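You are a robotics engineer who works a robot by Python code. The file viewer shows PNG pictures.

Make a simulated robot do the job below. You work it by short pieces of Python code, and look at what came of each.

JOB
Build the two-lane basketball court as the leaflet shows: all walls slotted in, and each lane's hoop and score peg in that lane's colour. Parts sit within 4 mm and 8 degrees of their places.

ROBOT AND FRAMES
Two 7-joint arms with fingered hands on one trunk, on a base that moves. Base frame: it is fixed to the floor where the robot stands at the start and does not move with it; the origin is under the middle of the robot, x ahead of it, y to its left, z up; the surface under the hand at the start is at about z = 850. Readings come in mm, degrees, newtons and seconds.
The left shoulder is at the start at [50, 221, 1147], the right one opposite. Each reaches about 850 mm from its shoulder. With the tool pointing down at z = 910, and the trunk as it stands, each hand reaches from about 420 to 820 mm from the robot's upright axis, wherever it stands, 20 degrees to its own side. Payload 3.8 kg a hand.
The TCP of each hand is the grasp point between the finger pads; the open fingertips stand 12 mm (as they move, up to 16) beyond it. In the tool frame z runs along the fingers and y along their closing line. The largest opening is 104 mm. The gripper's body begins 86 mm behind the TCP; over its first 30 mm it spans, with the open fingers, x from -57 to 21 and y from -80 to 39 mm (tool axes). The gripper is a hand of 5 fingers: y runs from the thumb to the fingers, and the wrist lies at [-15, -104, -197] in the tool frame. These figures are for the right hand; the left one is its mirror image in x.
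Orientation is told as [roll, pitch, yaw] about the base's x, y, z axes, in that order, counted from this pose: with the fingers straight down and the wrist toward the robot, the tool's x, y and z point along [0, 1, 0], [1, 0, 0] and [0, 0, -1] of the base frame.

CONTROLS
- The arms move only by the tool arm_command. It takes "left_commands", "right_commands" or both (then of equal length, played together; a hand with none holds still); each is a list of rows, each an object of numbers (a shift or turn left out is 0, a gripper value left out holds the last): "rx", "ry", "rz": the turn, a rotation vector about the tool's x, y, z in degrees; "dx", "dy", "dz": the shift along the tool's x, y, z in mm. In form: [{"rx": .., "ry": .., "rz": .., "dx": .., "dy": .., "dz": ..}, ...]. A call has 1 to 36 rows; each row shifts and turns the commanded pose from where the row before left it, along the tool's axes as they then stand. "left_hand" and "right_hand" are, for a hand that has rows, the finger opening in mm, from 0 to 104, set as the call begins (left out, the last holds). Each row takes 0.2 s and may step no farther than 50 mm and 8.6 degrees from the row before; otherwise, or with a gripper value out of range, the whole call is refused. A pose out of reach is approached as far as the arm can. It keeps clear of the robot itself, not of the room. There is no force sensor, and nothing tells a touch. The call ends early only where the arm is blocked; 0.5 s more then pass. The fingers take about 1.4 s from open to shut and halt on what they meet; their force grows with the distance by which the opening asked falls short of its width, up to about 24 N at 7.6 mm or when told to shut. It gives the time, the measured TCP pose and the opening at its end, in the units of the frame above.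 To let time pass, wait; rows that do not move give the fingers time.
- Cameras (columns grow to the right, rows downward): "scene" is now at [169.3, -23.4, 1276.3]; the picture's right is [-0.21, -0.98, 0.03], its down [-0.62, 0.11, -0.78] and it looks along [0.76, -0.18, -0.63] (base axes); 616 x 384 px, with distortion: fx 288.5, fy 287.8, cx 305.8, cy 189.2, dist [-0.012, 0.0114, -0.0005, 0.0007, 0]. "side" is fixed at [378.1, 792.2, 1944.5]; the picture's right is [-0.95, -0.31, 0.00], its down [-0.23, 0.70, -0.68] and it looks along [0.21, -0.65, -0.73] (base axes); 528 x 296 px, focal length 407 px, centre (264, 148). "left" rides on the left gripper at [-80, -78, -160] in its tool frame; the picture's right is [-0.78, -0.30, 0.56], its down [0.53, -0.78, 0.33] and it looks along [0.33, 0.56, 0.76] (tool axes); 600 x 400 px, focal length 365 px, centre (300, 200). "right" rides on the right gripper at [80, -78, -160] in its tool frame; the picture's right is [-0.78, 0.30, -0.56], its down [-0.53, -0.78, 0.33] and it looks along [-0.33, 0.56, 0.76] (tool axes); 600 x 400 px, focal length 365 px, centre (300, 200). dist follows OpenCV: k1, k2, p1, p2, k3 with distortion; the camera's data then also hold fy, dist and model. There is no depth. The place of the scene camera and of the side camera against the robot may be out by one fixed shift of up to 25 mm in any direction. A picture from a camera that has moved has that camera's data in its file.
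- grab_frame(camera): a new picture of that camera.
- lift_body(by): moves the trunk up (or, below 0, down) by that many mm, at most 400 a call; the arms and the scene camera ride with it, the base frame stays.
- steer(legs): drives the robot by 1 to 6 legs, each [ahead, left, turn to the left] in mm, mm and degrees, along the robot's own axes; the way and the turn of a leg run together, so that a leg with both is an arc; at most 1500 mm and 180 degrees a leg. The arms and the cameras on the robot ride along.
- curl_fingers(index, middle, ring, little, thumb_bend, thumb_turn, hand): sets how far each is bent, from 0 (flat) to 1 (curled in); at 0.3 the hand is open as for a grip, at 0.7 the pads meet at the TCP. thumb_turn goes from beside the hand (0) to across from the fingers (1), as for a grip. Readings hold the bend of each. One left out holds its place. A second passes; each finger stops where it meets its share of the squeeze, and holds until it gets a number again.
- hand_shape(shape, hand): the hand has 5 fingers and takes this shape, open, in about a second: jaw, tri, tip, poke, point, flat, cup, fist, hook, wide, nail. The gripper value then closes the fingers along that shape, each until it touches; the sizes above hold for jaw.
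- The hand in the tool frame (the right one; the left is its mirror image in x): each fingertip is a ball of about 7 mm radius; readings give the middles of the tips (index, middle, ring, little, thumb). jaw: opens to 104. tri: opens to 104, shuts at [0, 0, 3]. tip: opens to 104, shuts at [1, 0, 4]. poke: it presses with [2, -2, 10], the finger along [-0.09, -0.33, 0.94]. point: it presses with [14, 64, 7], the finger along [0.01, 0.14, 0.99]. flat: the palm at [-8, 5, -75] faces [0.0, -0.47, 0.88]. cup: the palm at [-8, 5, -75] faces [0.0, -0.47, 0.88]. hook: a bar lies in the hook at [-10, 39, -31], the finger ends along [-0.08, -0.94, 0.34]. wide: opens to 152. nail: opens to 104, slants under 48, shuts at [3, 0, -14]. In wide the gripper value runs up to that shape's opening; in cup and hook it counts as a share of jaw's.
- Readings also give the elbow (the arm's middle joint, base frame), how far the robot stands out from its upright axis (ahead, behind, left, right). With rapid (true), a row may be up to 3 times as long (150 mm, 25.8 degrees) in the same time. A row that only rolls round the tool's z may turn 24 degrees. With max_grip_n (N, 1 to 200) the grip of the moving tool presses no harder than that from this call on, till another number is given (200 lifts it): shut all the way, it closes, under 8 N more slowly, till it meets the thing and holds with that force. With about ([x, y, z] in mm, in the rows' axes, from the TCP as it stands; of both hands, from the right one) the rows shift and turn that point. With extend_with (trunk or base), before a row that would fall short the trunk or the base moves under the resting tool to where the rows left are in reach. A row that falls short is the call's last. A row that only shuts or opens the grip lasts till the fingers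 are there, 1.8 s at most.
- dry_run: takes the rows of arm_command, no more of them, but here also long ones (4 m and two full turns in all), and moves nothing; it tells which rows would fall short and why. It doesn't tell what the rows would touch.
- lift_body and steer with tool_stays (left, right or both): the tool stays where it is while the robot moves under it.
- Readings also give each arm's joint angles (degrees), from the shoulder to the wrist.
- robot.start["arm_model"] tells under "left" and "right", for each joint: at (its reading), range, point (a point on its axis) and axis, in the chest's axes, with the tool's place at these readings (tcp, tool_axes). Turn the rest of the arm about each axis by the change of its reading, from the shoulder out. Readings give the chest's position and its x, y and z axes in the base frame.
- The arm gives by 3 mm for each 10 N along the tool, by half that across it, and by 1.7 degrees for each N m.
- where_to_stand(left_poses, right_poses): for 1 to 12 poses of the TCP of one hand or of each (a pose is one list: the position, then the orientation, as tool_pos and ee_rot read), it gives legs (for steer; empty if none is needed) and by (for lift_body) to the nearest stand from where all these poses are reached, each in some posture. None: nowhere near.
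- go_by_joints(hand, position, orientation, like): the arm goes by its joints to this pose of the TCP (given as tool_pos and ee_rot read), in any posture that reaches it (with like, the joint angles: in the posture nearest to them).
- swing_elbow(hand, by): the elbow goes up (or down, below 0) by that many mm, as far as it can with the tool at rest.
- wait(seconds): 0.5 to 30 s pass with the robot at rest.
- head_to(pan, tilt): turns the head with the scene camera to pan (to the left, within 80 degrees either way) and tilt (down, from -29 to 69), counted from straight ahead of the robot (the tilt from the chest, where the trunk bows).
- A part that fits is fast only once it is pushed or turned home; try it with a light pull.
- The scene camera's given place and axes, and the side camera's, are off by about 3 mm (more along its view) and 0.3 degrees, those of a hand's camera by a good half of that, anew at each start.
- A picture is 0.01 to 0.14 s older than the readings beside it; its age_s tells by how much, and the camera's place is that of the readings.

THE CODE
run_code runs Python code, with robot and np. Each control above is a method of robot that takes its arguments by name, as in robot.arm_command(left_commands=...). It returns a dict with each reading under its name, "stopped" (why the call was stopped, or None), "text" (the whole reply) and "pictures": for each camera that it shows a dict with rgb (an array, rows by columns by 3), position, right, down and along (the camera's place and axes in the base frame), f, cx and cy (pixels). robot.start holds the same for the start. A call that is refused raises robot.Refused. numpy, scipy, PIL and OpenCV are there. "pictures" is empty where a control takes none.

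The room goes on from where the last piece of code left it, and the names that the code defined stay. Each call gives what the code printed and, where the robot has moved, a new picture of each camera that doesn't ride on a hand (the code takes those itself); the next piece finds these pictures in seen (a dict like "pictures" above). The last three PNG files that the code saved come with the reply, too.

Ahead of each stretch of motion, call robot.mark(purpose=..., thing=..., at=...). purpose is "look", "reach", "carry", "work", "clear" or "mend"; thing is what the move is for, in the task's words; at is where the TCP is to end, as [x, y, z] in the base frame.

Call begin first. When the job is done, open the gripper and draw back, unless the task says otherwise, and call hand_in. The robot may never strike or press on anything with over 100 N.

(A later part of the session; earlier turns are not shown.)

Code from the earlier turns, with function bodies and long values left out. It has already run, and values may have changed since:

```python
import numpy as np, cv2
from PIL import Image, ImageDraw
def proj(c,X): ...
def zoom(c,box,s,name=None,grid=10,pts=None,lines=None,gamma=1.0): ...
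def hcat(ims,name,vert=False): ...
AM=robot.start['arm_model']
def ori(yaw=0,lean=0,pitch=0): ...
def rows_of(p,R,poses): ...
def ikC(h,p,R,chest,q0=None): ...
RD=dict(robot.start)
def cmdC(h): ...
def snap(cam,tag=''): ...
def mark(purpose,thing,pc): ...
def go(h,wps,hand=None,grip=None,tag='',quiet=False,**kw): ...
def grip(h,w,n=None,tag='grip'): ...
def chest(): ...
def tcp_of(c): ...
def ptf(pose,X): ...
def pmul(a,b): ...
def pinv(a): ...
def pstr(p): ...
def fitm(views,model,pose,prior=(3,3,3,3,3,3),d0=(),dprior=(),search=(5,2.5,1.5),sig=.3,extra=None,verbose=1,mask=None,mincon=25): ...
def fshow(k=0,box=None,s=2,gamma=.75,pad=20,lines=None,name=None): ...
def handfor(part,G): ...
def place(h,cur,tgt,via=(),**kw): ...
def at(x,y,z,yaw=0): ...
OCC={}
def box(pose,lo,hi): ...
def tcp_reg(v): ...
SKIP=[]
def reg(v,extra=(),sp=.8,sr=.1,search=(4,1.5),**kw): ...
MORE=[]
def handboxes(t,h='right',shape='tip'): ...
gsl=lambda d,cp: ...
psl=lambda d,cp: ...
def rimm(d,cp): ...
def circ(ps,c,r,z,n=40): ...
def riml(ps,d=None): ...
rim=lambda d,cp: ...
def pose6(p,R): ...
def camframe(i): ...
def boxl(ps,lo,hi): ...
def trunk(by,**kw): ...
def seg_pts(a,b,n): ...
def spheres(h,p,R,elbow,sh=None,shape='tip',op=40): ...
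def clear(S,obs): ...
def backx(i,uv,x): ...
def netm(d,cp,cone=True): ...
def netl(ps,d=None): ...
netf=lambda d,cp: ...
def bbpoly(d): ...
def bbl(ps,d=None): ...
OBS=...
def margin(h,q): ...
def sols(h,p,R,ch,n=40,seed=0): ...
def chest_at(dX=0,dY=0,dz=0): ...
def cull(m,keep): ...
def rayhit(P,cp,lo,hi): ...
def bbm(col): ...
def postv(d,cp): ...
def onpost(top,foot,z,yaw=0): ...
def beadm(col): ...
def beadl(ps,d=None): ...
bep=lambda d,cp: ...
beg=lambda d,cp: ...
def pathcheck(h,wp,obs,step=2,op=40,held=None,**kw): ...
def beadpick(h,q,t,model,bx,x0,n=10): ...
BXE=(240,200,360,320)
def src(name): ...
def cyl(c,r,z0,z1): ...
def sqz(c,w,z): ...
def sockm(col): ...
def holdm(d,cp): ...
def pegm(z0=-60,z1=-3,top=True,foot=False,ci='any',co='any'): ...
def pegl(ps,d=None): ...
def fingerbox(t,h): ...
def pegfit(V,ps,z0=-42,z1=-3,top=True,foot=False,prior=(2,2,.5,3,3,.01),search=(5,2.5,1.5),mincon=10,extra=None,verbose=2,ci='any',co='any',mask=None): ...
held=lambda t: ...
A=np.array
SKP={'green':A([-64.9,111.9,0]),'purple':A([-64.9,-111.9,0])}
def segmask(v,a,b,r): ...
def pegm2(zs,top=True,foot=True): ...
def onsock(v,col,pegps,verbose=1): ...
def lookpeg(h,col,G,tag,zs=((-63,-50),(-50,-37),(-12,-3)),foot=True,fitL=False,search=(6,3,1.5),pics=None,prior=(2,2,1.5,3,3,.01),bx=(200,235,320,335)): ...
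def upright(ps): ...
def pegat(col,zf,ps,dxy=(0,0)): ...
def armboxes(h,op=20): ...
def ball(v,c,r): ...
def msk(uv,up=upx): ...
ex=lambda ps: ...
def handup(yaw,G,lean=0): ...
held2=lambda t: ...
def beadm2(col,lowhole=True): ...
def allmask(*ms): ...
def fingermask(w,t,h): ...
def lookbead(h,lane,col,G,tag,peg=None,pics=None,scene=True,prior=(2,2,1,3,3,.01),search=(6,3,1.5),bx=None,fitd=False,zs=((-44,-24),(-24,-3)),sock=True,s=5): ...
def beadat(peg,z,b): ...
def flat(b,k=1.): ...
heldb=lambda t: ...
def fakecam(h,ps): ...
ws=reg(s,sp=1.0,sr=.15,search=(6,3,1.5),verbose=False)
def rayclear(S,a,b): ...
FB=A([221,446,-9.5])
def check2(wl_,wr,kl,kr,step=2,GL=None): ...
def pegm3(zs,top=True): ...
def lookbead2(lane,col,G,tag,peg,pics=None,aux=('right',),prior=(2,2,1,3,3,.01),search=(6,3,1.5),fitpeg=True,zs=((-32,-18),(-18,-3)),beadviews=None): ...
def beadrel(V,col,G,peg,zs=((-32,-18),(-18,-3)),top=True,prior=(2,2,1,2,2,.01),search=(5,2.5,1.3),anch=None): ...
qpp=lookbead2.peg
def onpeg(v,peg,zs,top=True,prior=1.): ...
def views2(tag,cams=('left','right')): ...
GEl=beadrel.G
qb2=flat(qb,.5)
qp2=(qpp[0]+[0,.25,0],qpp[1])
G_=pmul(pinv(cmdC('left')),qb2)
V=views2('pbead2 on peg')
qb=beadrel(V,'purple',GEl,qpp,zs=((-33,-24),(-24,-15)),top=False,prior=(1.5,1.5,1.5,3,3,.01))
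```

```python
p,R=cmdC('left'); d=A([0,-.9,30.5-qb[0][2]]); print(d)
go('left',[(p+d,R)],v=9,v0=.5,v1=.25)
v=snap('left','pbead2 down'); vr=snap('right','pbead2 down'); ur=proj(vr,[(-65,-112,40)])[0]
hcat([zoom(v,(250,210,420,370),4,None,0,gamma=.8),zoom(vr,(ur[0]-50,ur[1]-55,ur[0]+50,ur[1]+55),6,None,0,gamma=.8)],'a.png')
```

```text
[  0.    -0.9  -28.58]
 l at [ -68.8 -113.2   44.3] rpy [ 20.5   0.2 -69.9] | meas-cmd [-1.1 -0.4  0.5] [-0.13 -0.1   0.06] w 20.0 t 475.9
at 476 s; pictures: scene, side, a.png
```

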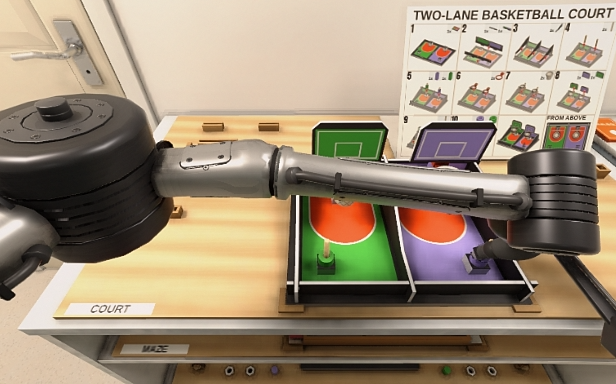

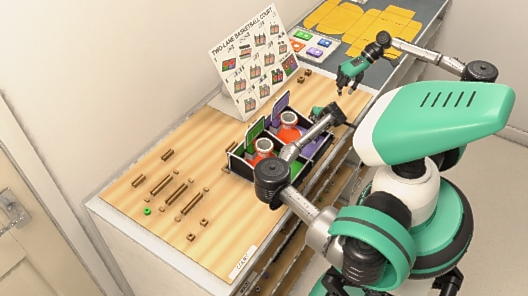

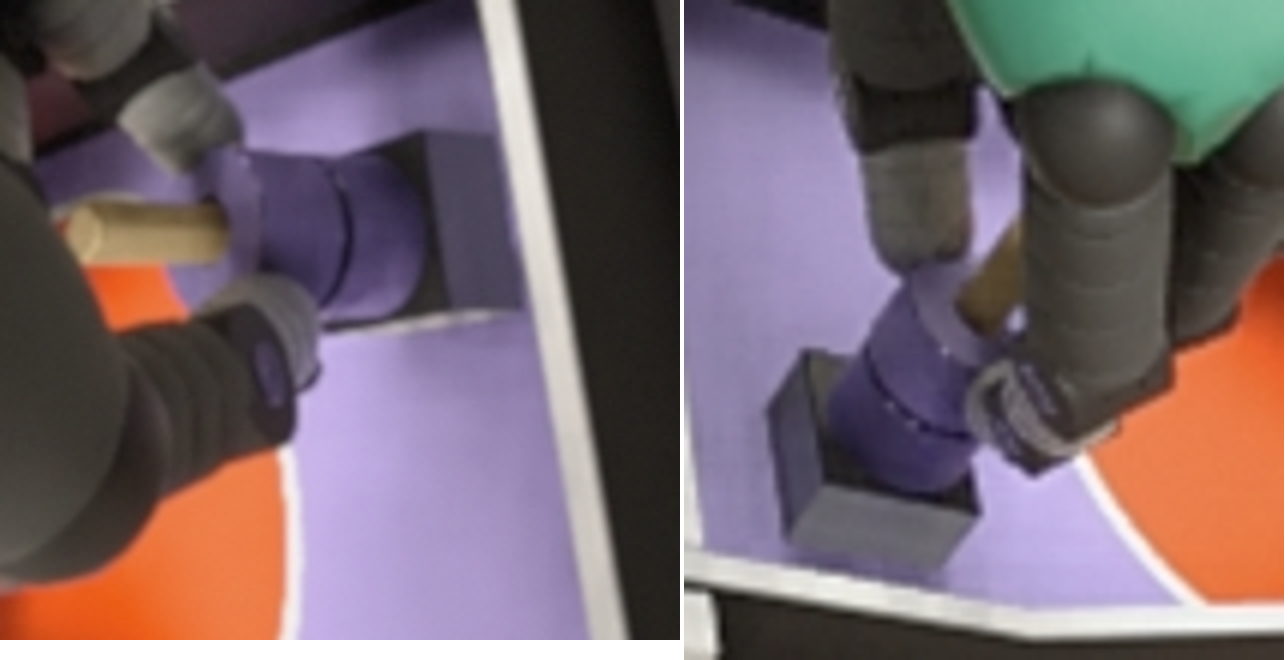

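```python
p,R=cmdC('left'); Rg=ori(20,8); hv=FB+[0,0,42]
wp=[(p+[0,0,56],R),(A([-68,-40,112.]),ori(-67,19)),(A([-55,150,120.]),ori(-50,15)),(A([60,320,112.]),ori(-12,10)),(hv+[-10,-8,30],ori(18,8)),(hv,Rg)]
kw=dict(v=44,v0=.22,acc=.25,blend=35)
ok=pathcheck('left',wp,OBS,step=2,op=31,**kw)
chain=wp+[(FB+[0,0,12],Rg),(FB+[0,0,60],Rg),(A([50,310,115.]),ori(-28,8)),(A([-65,112,100.]),ori(-90,8)),(A([-65,112,42.]),ori(-90,8)),(A([-65,112,100.]),ori(-90,8)),(A([-50,330,130.]),ori(-60,8))]
tx=robot.dry_run(left_commands=rows_of(p,R,chain))['text']; print(tx[:300])
if ok and tx.startswith('every'):
    mark('clear','purple bead',p+[0,0,56]); grip('left',31)
    mark('reach','green bead',hv); go('left',wp,**kw); print(RD['left_joint angles'])
    v=snap('left','gbead2 hover'); t=tcp_of(v); MORE[:]=[]
    qb=fitm([v],beg,(FB,np.eye(3)),prior=(6,6,.05,.1,.1,.01),search=(14,8,4,2,1.5),mincon=20,mask=fingermask(v,t,'left'))
    fshow(0,box=(240,200,400,360),s=4,lines=beadl(qb),name='a.png')
```

```text
[ -68. -113.   53.] [-144.  295.  255.] ppeg:8(hand) s1:14(hand) fw:28(hand) prim:30(hand) pnet:31(hand) s2:79(hand
[-68. -96.  99.] [-139.  311.  275.] ppeg:22(hand) prim:48(hand) pnet:51(hand) s1:58(hand) fw:65(hand) s2:87(han
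[-66. -12. 113.] [-133.  390.  279.] prim:50(hand) pnet:51(hand) s2:64(hand) grim:74(hand) gnet:77(hand) fw:77(h
[-60.  75. 117.] [-148.  468.  277.] grim:41(hand) gnet:41(hand) gpeg:42(hand) gboard:77(hand) s2:78(hand) fw:82
[-46. 159. 119.] [-183.  538.  275.] grim:40(hand) gnet:42(hand) s3:54(hand) gpeg:55(hand) gboard:67(hand) fw:88
[ -4. 226. 116.] [-209.  570.  272.] gboard:62(hand) s3:66(hand) grim:89(hand) gnet:91(hand) bw:101(hand) gpost:
[ 41. 292. 113.] [-227.  588.  271.] gboard:114(hand) bw:117(hand) s3:122(hand) grim:156(hand) gnet:159(hand) gp
[ 98. 350. 100.] [-225.  586.  266.] gboard:130(cam) bw:169(hand) s3:179(hand) gpost:179(cam) gnet:190(cam) grim
[165. 402.  78.] [-203.  564.  259.] gboard:143(cam) bw:179(cam) s3:185(cam) gpost:190(cam) grim:203(cam) gnet:2
[208. 436.  56.] [-183.  535.  251.] wall:177(hand) gboard:184(cam) bw:186(cam) s3:191(cam) gpost:220(cam) grim:
[221. 446.  32.] [-177.  525.  242.] wall:164(hand) bw:182(cam) s3:186(cam) gboard:196(cam) gpost:229(cam) grim:
21 every row is in reach
every row is in reach
left fingertips at the last pose, as now bent (base frame): [[666.0, 157.0, 997.0], [661.0, 174.0, 1061.0], [676.0, 180.0, 1070.0], [686.0, 184.0, 1077.0], [658.0, 187.0, 999.0]]
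grip l at [ -68.6 -113.1   44.4] rpy [ 20.5   0.2 -69.9] | meas-cmd [-0.9 -0.4  0.6] [-0.13 -0.1   0.06] w 29.6 t 477.4 
   tips [[0.1, 23.8, 3.6], [8.6, -4.3, -48.0], [25.1, -7.4, -57.6], [37.2, -8.1, -64.7], [0.3, -23.2, 3.4]] [0.58, 0.94, 0.97, 0.98, 0.59, 1.0]
 l at [221.7 446.7  31.9] rpy [ 8.1  0.  20. ] | meas-cmd [ 0.7  0.7 -0.6] [ 0.09  0.03 -0.04] w 31.0 t 482.1 
[89.3, 37.0, -82.4, 65.1, 49.0, -70.4, 51.1]
fit [221.34 444.52  -9.52] [-0.01  0.02 -0.  ]  sd [0.08 0.12 0.07 0.1  0.1  0.01] n [62]
at 482 s; pictures: scene, side, a.png
```

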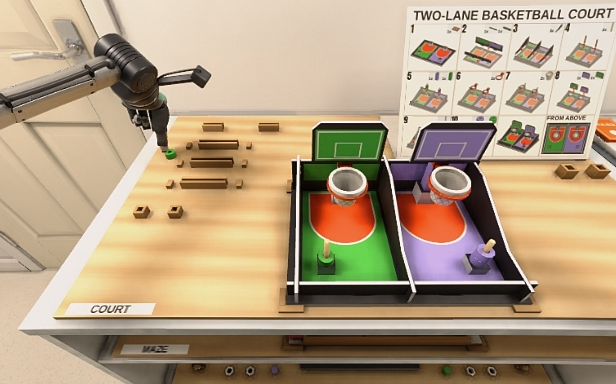

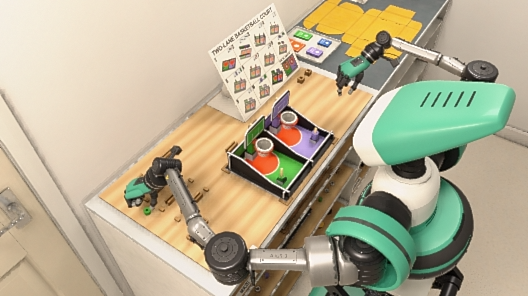

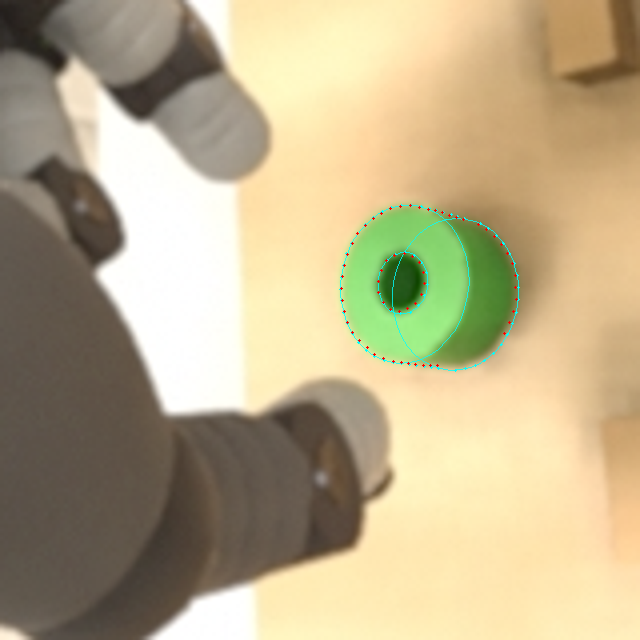

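```python
OBS['ppeg']=[box(qpp,(-4,-4,-50),(4,4,0)),box(at(-64.9,-111.9,16),(-11,-11,0),(11,11,28))]; OCC['pbead2']=(353,[box(at(-64.9,-111.9,30),(-11,-11,0),(11,11,14))])
mark('reach','green bead',qb[0]+[0,0,12])
GEl=beadpick('left',qb,t,beg,BXE,-.8); print(GEl and pstr(GEl))
```

```text
l at [221.7 444.1   3.8] rpy [ 8.1 -0.1 20. ] | meas-cmd [-0.5 -0.   1.3] [ 0.13 -0.06 -0.04] w 34.6 t 483.5 
fit [223.02 446.26 -13.94] [-0.08  0.03 -0.  ]  sd [0.12 0.35 0.41 0.24 0.19 0.01] n [59]
centre in hand [1.08 0.96 7.76] [[-0.1, 25.2, 3.7], [8.6, -4.3, -48.0], [24.4, -7.4, -56.3], [36.2, -9.2, -62.1], [0.7, -26.6, 2.8]]
None
at 483 s; pictures: scene, side, a.png
```

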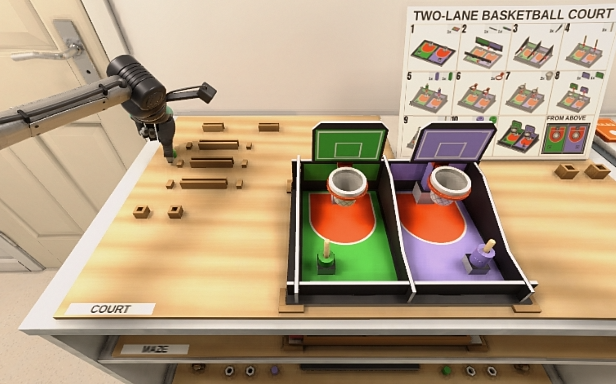

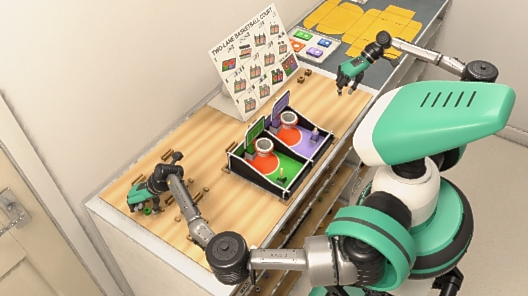

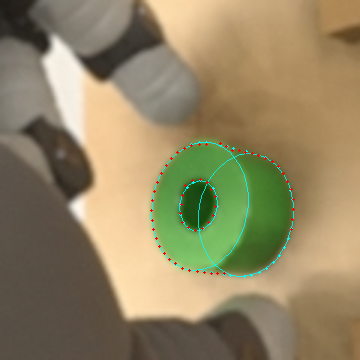

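```python
v1=snap('left','gbead2 open'); t=tcp_of(v1); MORE[:]=[]
q1=fitm([v1],beg,(qb[0],np.eye(3)),prior=(3,3,.02,.1,.1,.01),search=(8,4,2,1.5),mincon=20,extra=lambda ps:np.full(40,(ps[0][2]+9.2)/.05)); c=(ptf(q1,(0,0,8.6))-t[0])@t[1]; print('centre in hand',c.round(2))
if abs(c[0]+.8)<2 and 1<c[2]<5.5:
    grip('left',0,10)
    v2=snap('left','gbead2 gripped'); t=tcp_of(v2)
    q2=fitm([v2],beg,q1,prior=(3,3,.02,1,1,.01),search=(8,4,2,1.5),mincon=20,mask=fingermask(v2,t,'left'),extra=lambda ps:np.full(40,(ps[0][2]+9.2)/.05)); GEl=pmul(pinv(t),q2); print('centre in hand',ptf(GEl,(0,0,8.6)).round(2))
    fshow(0,box=BXE,s=5,lines=beadl(q2),name='a.png')
```

```text
fit [222.02 442.75  -9.2 ] [-0.    0.01 -0.  ]  sd [0.07 0.1  0.01 0.1  0.1  0.01] n [59]
centre in hand [-1.18 -1.18  2.64]
grip l at [221.7 444.1   3.9] rpy [ 8.1 -0.1 20. ] | meas-cmd [-0.5 -0.   1.4] [ 0.13 -0.06 -0.04] w 19.2 t 485.0 
   tips [[-0.6, 16.8, 3.7], [7.6, -2.6, -52.7], [25.3, -7.3, -60.8], [35.9, -7.8, -65.8], [-1.0, -15.7, 1.2]] [0.63, 0.97, 0.99, 1.0, 0.63, 1.0]
fit [222.06 442.96  -9.2 ] [-3.4   3.88 -0.12]  sd [0.11 0.11 0.01 0.62 0.65 0.01] n [46]
centre in hand [-0.74 -0.33  2.87]
at 485 s; pictures: scene, side, a.png
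```

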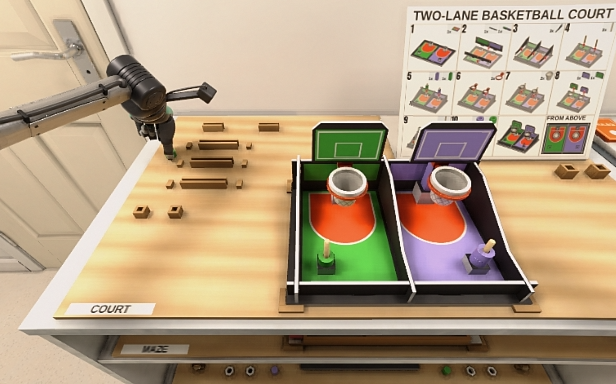

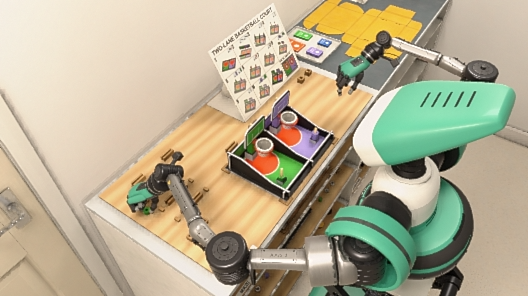

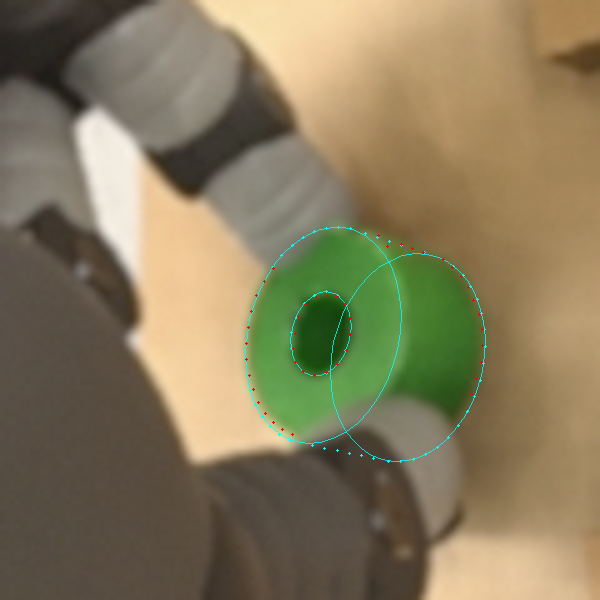

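```python
p,R=cmdC('left'); pc,Rc=chest(); shl=pc+Rc@A(AM['left']['point'][1])
def hup(yw): return handup(yw,GEl,8)
for yw in(-90,-100,-110,-120):
    Rb=hup(yw); P=A([-64.9,111.9,30])-Rb@GEl[0]; q_,e_,pts=ikC('left',P,Rb,chest(),[90,40,-82,110,80,-55,0]); S=spheres('left',P,Rb,pts[3],shl,op=30)
    S2=spheres('left',P+[0,0,38],Rb,pts[3]+[0,0,20],shl,op=20)
    print(yw,np.round(q_),round(e_,1),clear(S,OBS)[:70],'ray',rayclear(S2,(-65,112,72),ws['position']))
Rb=hup(-108); pe=A([-64.9,111.9,84])-Rb@GEl[0]
wp=[(p+[0,0,45],R),(A([130,380,95.]),hup(-5)),(A([-10,250,115.]),hup(-62)),(pe+[0,35,14],hup(-102)),(pe,Rb)]
kw=dict(v=42,v0=.2,acc=.25,w=8)
heldb=lambda t:[('bead',ptf(pmul(t,GEl),(0,0,7)),13)]
ok=pathcheck('left',wp,OBS,step=2,op=20,held=heldb,**kw)
```

```text
-90 [ 83.  41. -82. 118.  81. -50. -18.] 0.0 gpeg:3(hand) s3:10(hand) grim:16(hand) gnet:19(hand) fw:32(hand) s2:73 ray (21, 'hand')
-100 [ 81.  39. -79. 113.  91. -54. -35.] 0.0 gpeg:3(hand) s3:8(hand) grim:19(hand) gnet:22(hand) fw:28(hand) s2:76( ray (19, 'hand')
-110 [ 79.  37. -76. 108.  99. -60. -49.] 0.0 gpeg:3(hand) s3:8(hand) grim:23(hand) fw:24(hand) gnet:26(hand) s2:79( ray (16, 'hand')
-120 [ 78.  34. -74. 103. 105. -67. -62.] 0.0 gpeg:3(hand) s3:9(hand) fw:21(hand) grim:27(hand) gnet:31(hand) gboard ray (12, 'hand')
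[222. 444.  11.] [-176.  520.  232.] wall:163(hand) bw:168(cam) s3:173(cam) gboard:194(cam) grim:223(cam) gpost:
[211. 436.  51.] [-182.  534.  247.] wall:175(hand) bw:182(cam) gboard:183(cam) s3:187(cam) gpost:219(cam) grim:
[160. 401.  80.] [-217.  577.  254.] gboard:143(cam) bw:181(cam) s3:185(cam) gpost:192(cam) grim:202(cam) gnet:2
[111. 363.  98.] [-243.  602.  258.] gboard:153(cam) bw:179(hand) s3:188(hand) gnet:203(cam) gpost:203(cam) grim
[ 72. 326. 103.] [-259.  614.  260.] bw:140(hand) s3:149(hand) gboard:150(hand) grim:187(hand) gnet:191(hand) gp
[ 33. 290. 109.] [-267.  619.  261.] gboard:113(hand) s3:114(hand) bw:119(hand) grim:148(hand) gnet:152(hand) gp
[ -3. 255. 114.] [-266.  619.  260.] s3:87(hand) gboard:98(hand) grim:114(hand) gnet:117(hand) bw:121(hand) gpeg
[-29. 213. 113.] [-247.  605.  256.] s3:59(hand) gboard:78(hand) grim:80(hand) gnet:82(hand) gpeg:90(hand) fw:10
[-51. 172. 111.] [-220.  580.  245.] gpeg:50(hand) s3:51(bead) grim:58(hand) gnet:63(hand) gboard:71(hand) fw:79
[-63. 137. 105.] [-196.  550.  232.] gpeg:27(bead) s3:50(bead) grim:52(bead) gnet:56(bead) fw:68(bead) gboard:84
[-65. 112.  96.] [-181.  527.  225.] gpeg:12(bead) grim:47(bead) s3:49(hand) gnet:51(bead) fw:59(bead) gboard:87
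21 every row is in reach
at 485 s; pictures: scene, side
```

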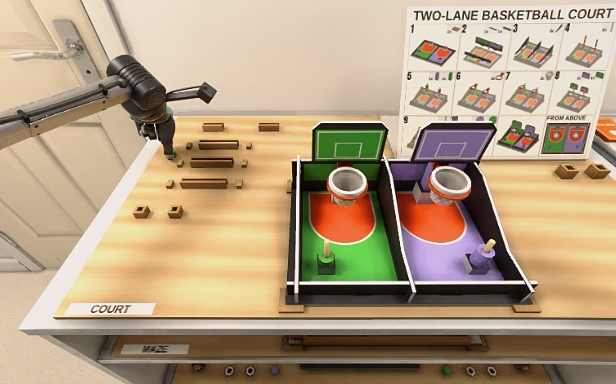

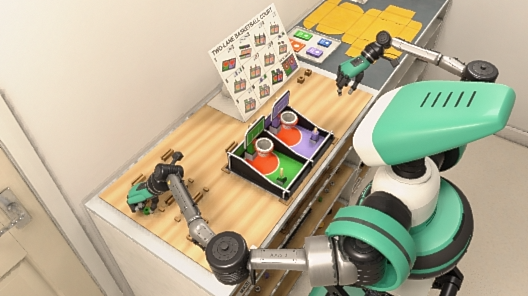

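```python
mark('carry','green bead',pe); go('left',wp,**kw)
V=views2('gbead2 over peg',('left','scene'))
t=tcp_reg(V[0]); g=pmul(t,GEl); tp=A(RD['left_fingertips'])
MORE[:]=[box(g,(-9,-9,0),(9,9,13)),box(t,tp[4]-[6,20,25],tp[4]+6),box(t,tp[0]-[6,6,25],tp[0]+[6,16,6])]; SKIP[:]=['sock','ppeg','gpeg','pbead1','gbead1']
ex=lambda ps:(ptf(ps,(0,0,-57))-SKP['green'])[:2]/.2
qgp=fitm(V,pegm3(((-32,-18),(-18,-3))),(A([-64.9,111.9,65]),np.eye(3)),prior=(2,2,.1,2,2,.01),search=(5,2.5,1.3),mincon=12,extra=ex,verbose=2); SKIP[:]=[]
qb=beadrel(V,'green',GEl,qgp,prior=(2,2,1,3,3,.01))
```

```text
l at [-63.8 112.1  94.7] rpy [   9.9   -5.1 -107.8] | meas-cmd [ 0.9  0.3 -0.9] [-0.17  0.23  0.23] w 17.2 t 489.6 
reg #358 left [ 0.   -1.38 -0.6   0.17  0.   -0.01] sd [1.3  0.65 1.77 0.18 0.12 0.12] n [19] rms 0.10
reg #359 scene [ 2.14  2.28 -0.13  0.03 -0.03  0.08] sd [1.11 0.96 0.63 0.1  0.11 0.11] n [134] rms 0.12
fit [-63.57 112.66  65.01] [-0.72  1.3  -0.01]  sd [0.13 0.2  0.1  0.32 0.24 0.01] n [34, 29]
  #358 0:28/-0.1 1:6/-0.4
  #359 0:28/-0.2 1:1/0.1
  peg off left [ 0.2  -0.27  0.28] n 32
  peg off scene [-0.29  0.04 -0.21] n 30
fit [-63.48 110.66  82.62] [   3.27   -2.48 -127.82]  sd [0.2  0.38 0.37 0.89 0.67 0.01] n [35, 26]
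centre [-63.6  111.12  89.21] in hand [ 0.04 -0.07  3.19] axis [ 0.13  0.03 -0.99]
at 490 s; pictures: scene, side, a.png
```

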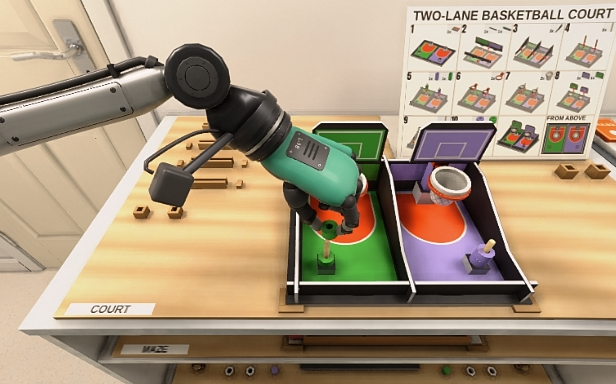

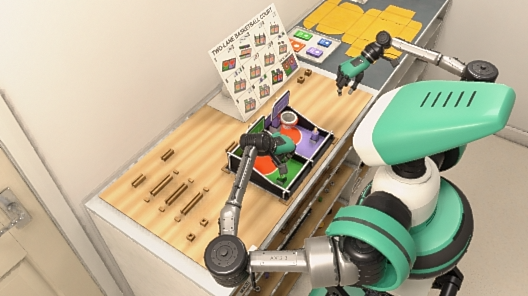

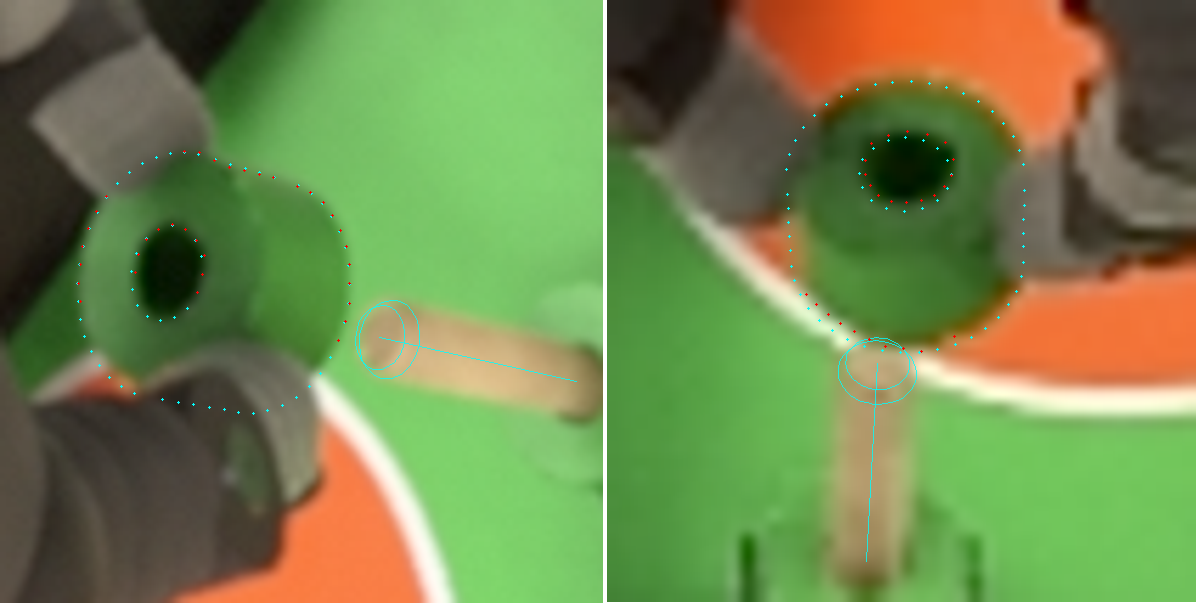

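```python
GEl=beadrel.G
qb2=flat(qb,.15); qg2=(qgp[0],np.eye(3))
place('left',qb2,beadat(qg2,68.6,qb2),v=9,via=[beadat(qg2,75,qb2)],blend=5)
V=views2('gbead2 at peg',('left','scene'))
qb=beadrel(V,'green',GEl,qgp,zs=((-33,-22),(-22,-8)),top=False,prior=(1.5,1.5,.7,1.5,1.5,.01))
```

```text
l at [-64.5 112.3  81.2] rpy [   8.    -2.1 -107.8] | meas-cmd [ 0.1 -0.6 -0.4] [-0.1   0.2   0.13] w 17.2 t 490.6 
reg #360 left [ 0.   -0.69 -0.54  0.07 -0.   -0.01] sd [1.3  0.52 1.27 0.13 0.12 0.12] n [16] rms 0.08
reg #361 scene [ 1.94  2.37 -0.05  0.02 -0.05  0.11] sd [1.25 1.   0.64 0.1  0.12 0.13] n [129] rms 0.12
  peg off left [-0.47 -0.28 -0.01] n 19
  peg off scene [-0.13 -0.1  -0.09] n 17
fit [-63.31 113.04  68.04] [  -1.17    1.1  -127.8 ]  sd [0.17 0.25 0.28 0.97 0.82 0.01] n [35, 36]
centre [-63.28 112.86  74.64] in hand [-0.45 -0.34  2.96] axis [ 0.15  0.06 -0.99]
at 491 s; pictures: scene, side, a.png
```

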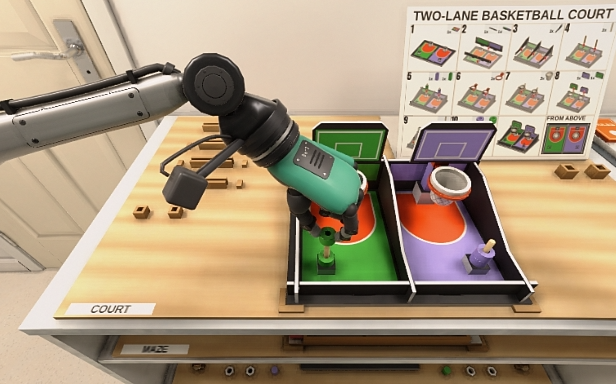

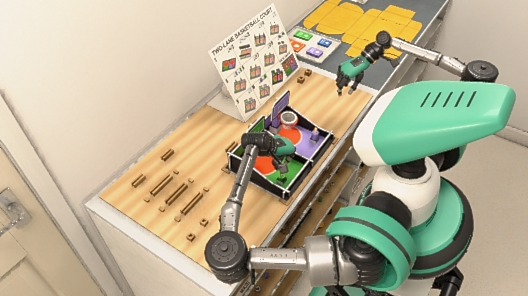

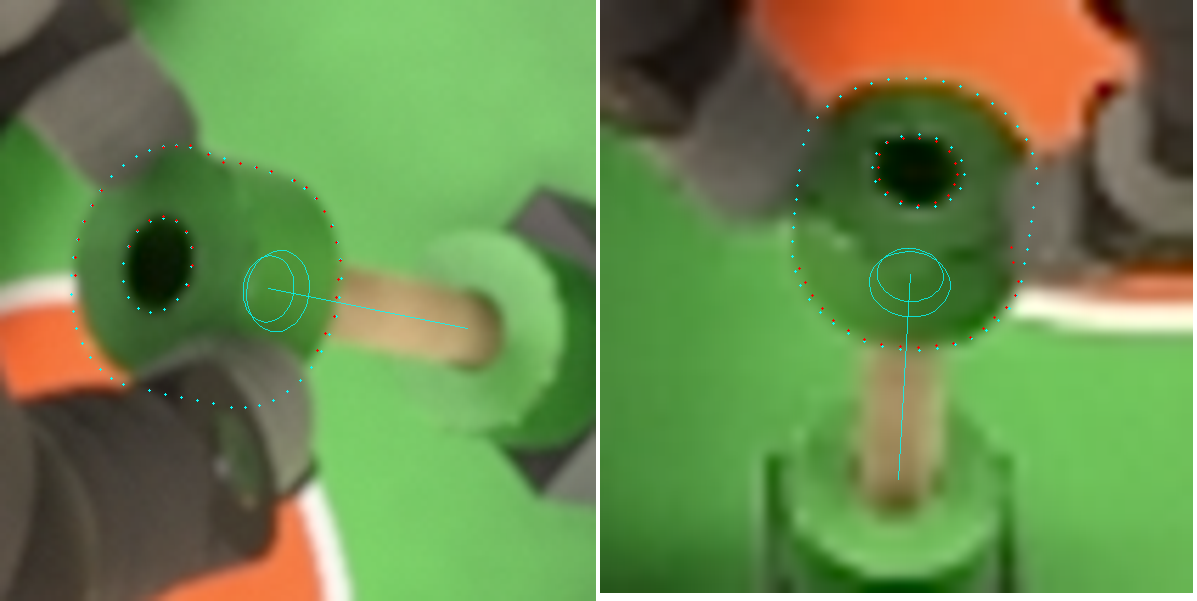

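```python
GEl=beadrel.G
qb2=flat(qb,.6); p,R=cmdC('left'); d=np.r_[qgp[0][:2]-qb2[0][:2],0]; print(d)
mark('work','green bead',p+d+[-1,-.5,-38])
go('left',[(p+d+[0,0,-1.5],R),(p+d+[0,0,-8.5],R)],v=3,blend=.4,v0=.4,v1=.6)
V=views2('gbead2 on peg',('left','scene'))
qb=beadrel(V,'green',GEl,qgp,zs=((-33,-24),(-24,-15)),top=False,prior=(1.5,1.5,1.5,3,3,.01))
```

```text
[-0.28 -0.27  0.  ]
 l at [-66.6 111.7  74.2] rpy [   8.1   -2.1 -107.8] | meas-cmd [-1.8 -0.9  1.1] [-0.13  0.11  0.13] w 17.2 t 492.0 
reg #362 left [ 0.   -1.28 -0.64  0.13 -0.   -0.01] sd [1.3  0.63 1.86 0.19 0.12 0.12] n [15] rms 0.07
reg #363 scene [ 2.12  2.52 -0.06  0.02 -0.03  0.08] sd [1.15 0.96 0.62 0.1  0.12 0.12] n [126] rms 0.13
  peg off left [0.79 0.18 0.24] n 12
  peg off scene [-0.17 -0.53 -0.07] n 10
fit [-63.89 112.47  61.11] [  -1.59    1.16 -127.82]  sd [0.15 0.22 0.24 0.89 0.71 0.01] n [34, 33]
centre [-63.83 112.25  67.71] in hand [-0.72 -0.56  2.63] axis [ 0.16  0.07 -0.98]
at 492 s; pictures: scene, side, a.png
```

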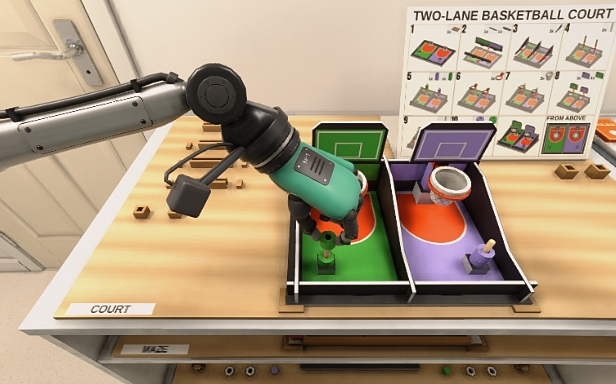

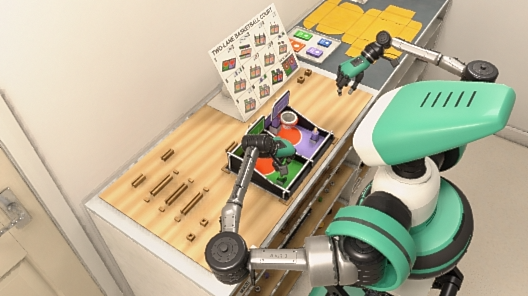

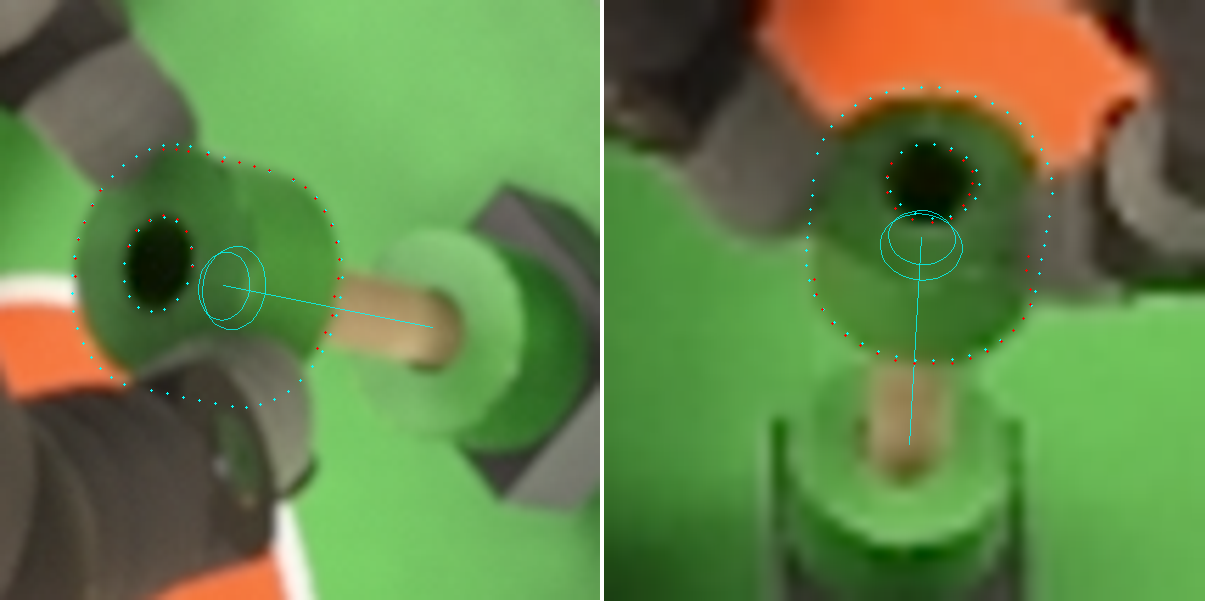

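```python
p,R=cmdC('left'); d=A([-.5,-.2,30.8-qb[0][2]]); print(d)
go('left',[(p+d,R)],v=9,v0=.4,v1=.25)
v=snap('left','gbead2 down'); s=snap('scene','gbead2 down'); u=proj(s,[(-65,112,40)])[0]
hcat([zoom(v,(250,210,420,370),4,None,0,gamma=.8),zoom(s,(u[0]-35,u[1]-40,u[0]+35,u[1]+35),8,None,0,gamma=.8)],'a.png')
```

```text
[ -0.5   -0.2  -30.31]
 l at [-67.  112.8  42.7] rpy [   8.1   -2.1 -107.8] | meas-cmd [-1.7  0.3 -0.1] [-0.13  0.11  0.13] w 17.2 t 493.6
at 494 s; pictures: scene, side, a.png
```

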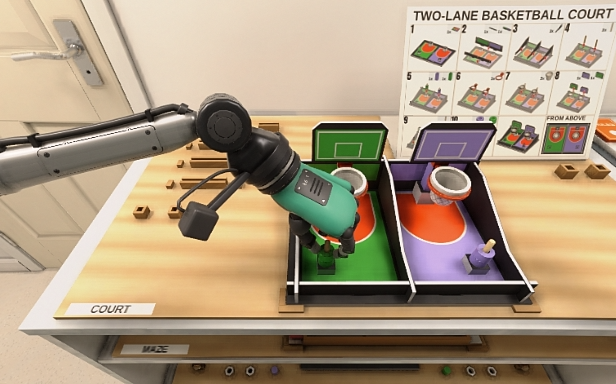

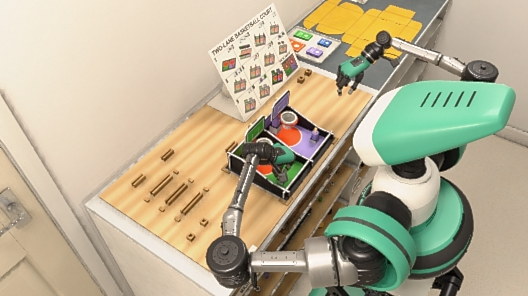

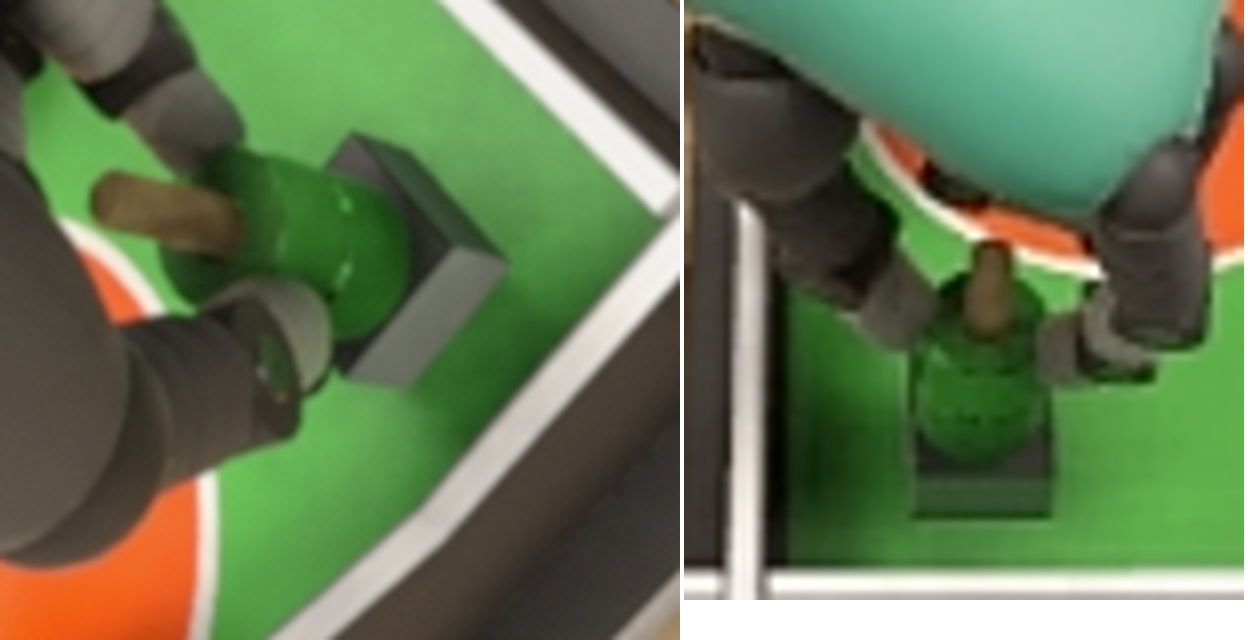

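```python
OBS['gpeg']=[box(qgp,(-4,-4,-50),(4,4,0)),box(at(-64.9,111.9,16),(-9,-9,0),(9,9,28))]; OCC['gbead2']=(364,[box(at(-64.9,111.9,30),(-11,-11,0),(11,11,14))])
p,R=cmdC('left'); LP=(A([-30,300,150.]),ori(-100,6,-10))
wp=[(p+[0,0,55],R),(A([-55,190,128.]),ori(-104,7,-5)),LP]
print(proj(fakecam('left',LP),[(-107,155,30),(107,155,70),(-107,-155,30),(65,78,175),(65,-78,175)]).round(0).tolist())
if pathcheck('left',wp,OBS,step=1,op=31,v=36,v0=.25,acc=.25):
    mark('clear','green bead',LP[0]); grip('left',31); go('left',wp,v=36,v0=.25,acc=.25)
    vl=snap('left','final'); vr=snap('right','final'); s=snap('scene','final')
    zoom(s,(270,105,560,320),4,'a.png',0,gamma=.85); Image.fromarray(vl['rgb']).resize((1200,800),Image.BICUBIC).save('b.png'); Image.fromarray(vr['rgb']).resize((1200,800),Image.BICUBIC).save('c.png')
```

```text
[[394.0, 142.0], [225.0, 272.0], [295.0, 49.0], [154.0, 159.0], [152.0, 99.0]]
[-65. 112.  51.] [-180.  520.  213.] gpeg:4(hand) s3:13(hand) grim:23(hand) gnet:25(hand) fw:27(hand) s2:80(hand
[-65. 112.  67.] [-178.  520.  219.] gpeg:9(hand) s3:23(hand) gnet:30(hand) grim:31(hand) fw:37(hand) gboard:82(
[-65. 117.  89.] [-178.  522.  228.] gpeg:16(hand) s3:40(hand) gnet:44(hand) grim:48(hand) fw:56(hand) gboard:85
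[-62. 141. 109.] [-189.  540.  233.] gpeg:33(hand) s3:54(hand) gnet:58(hand) grim:58(hand) fw:76(hand) gboard:82
[-58. 170. 120.] [-204.  561.  235.] gpeg:53(hand) grim:67(hand) s3:69(hand) gnet:70(hand) gboard:77(hand) fw:88
[-52. 200. 129.] [-220.  578.  236.] s3:79(hand) gpeg:79(hand) gboard:82(hand) grim:85(hand) gnet:88(hand) fw:10
[-46. 230. 136.] [-236.  593.  234.] s3:94(hand) gboard:97(hand) gpeg:107(hand) grim:108(hand) gnet:111(hand) fw
[-39. 259. 142.] [-250.  604.  232.] s3:112(hand) gboard:117(hand) grim:132(hand) gpeg:135(hand) fw:135(hand) gn
[-34. 280. 146.] [-260.  611.  231.] s3:128(hand) gboard:135(hand) grim:151(hand) fw:152(hand) gnet:155(hand) gp
[-31. 294. 149.] [-265.  614.  230.] s3:140(hand) gboard:147(hand) fw:163(hand) grim:164(hand) gnet:168(hand) gp
[-30. 300. 150.] [-268.  616.  231.] s3:145(hand) gboard:153(hand) fw:168(hand) grim:170(hand) gnet:174(hand) gp
11 every row is in reach
grip l at [-67.2 112.6  42.8] rpy [   8.1   -2.1 -107.8] | meas-cmd [-1.8  0.2  0. ] [-0.13  0.11  0.13] w 30.5 t 495.1 
   tips [[0.6, 21.6, 3.9], [8.9, -4.1, -48.3], [25.4, -7.0, -56.5], [37.2, -8.3, -63.8], [0.8, -22.8, 2.4]] [0.58, 0.94, 0.96, 0.98, 0.58, 1.0]
 l at [-30.3 300.5 149.7] rpy [   6.1   -9.7 -101. ] | meas-cmd [-0.3  0.5 -0.3] [ 0.24 -0.05  0.01] w 30.3 t 497.9
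at 498 s; pictures: scene, side, a.png, b.png, c.png
```

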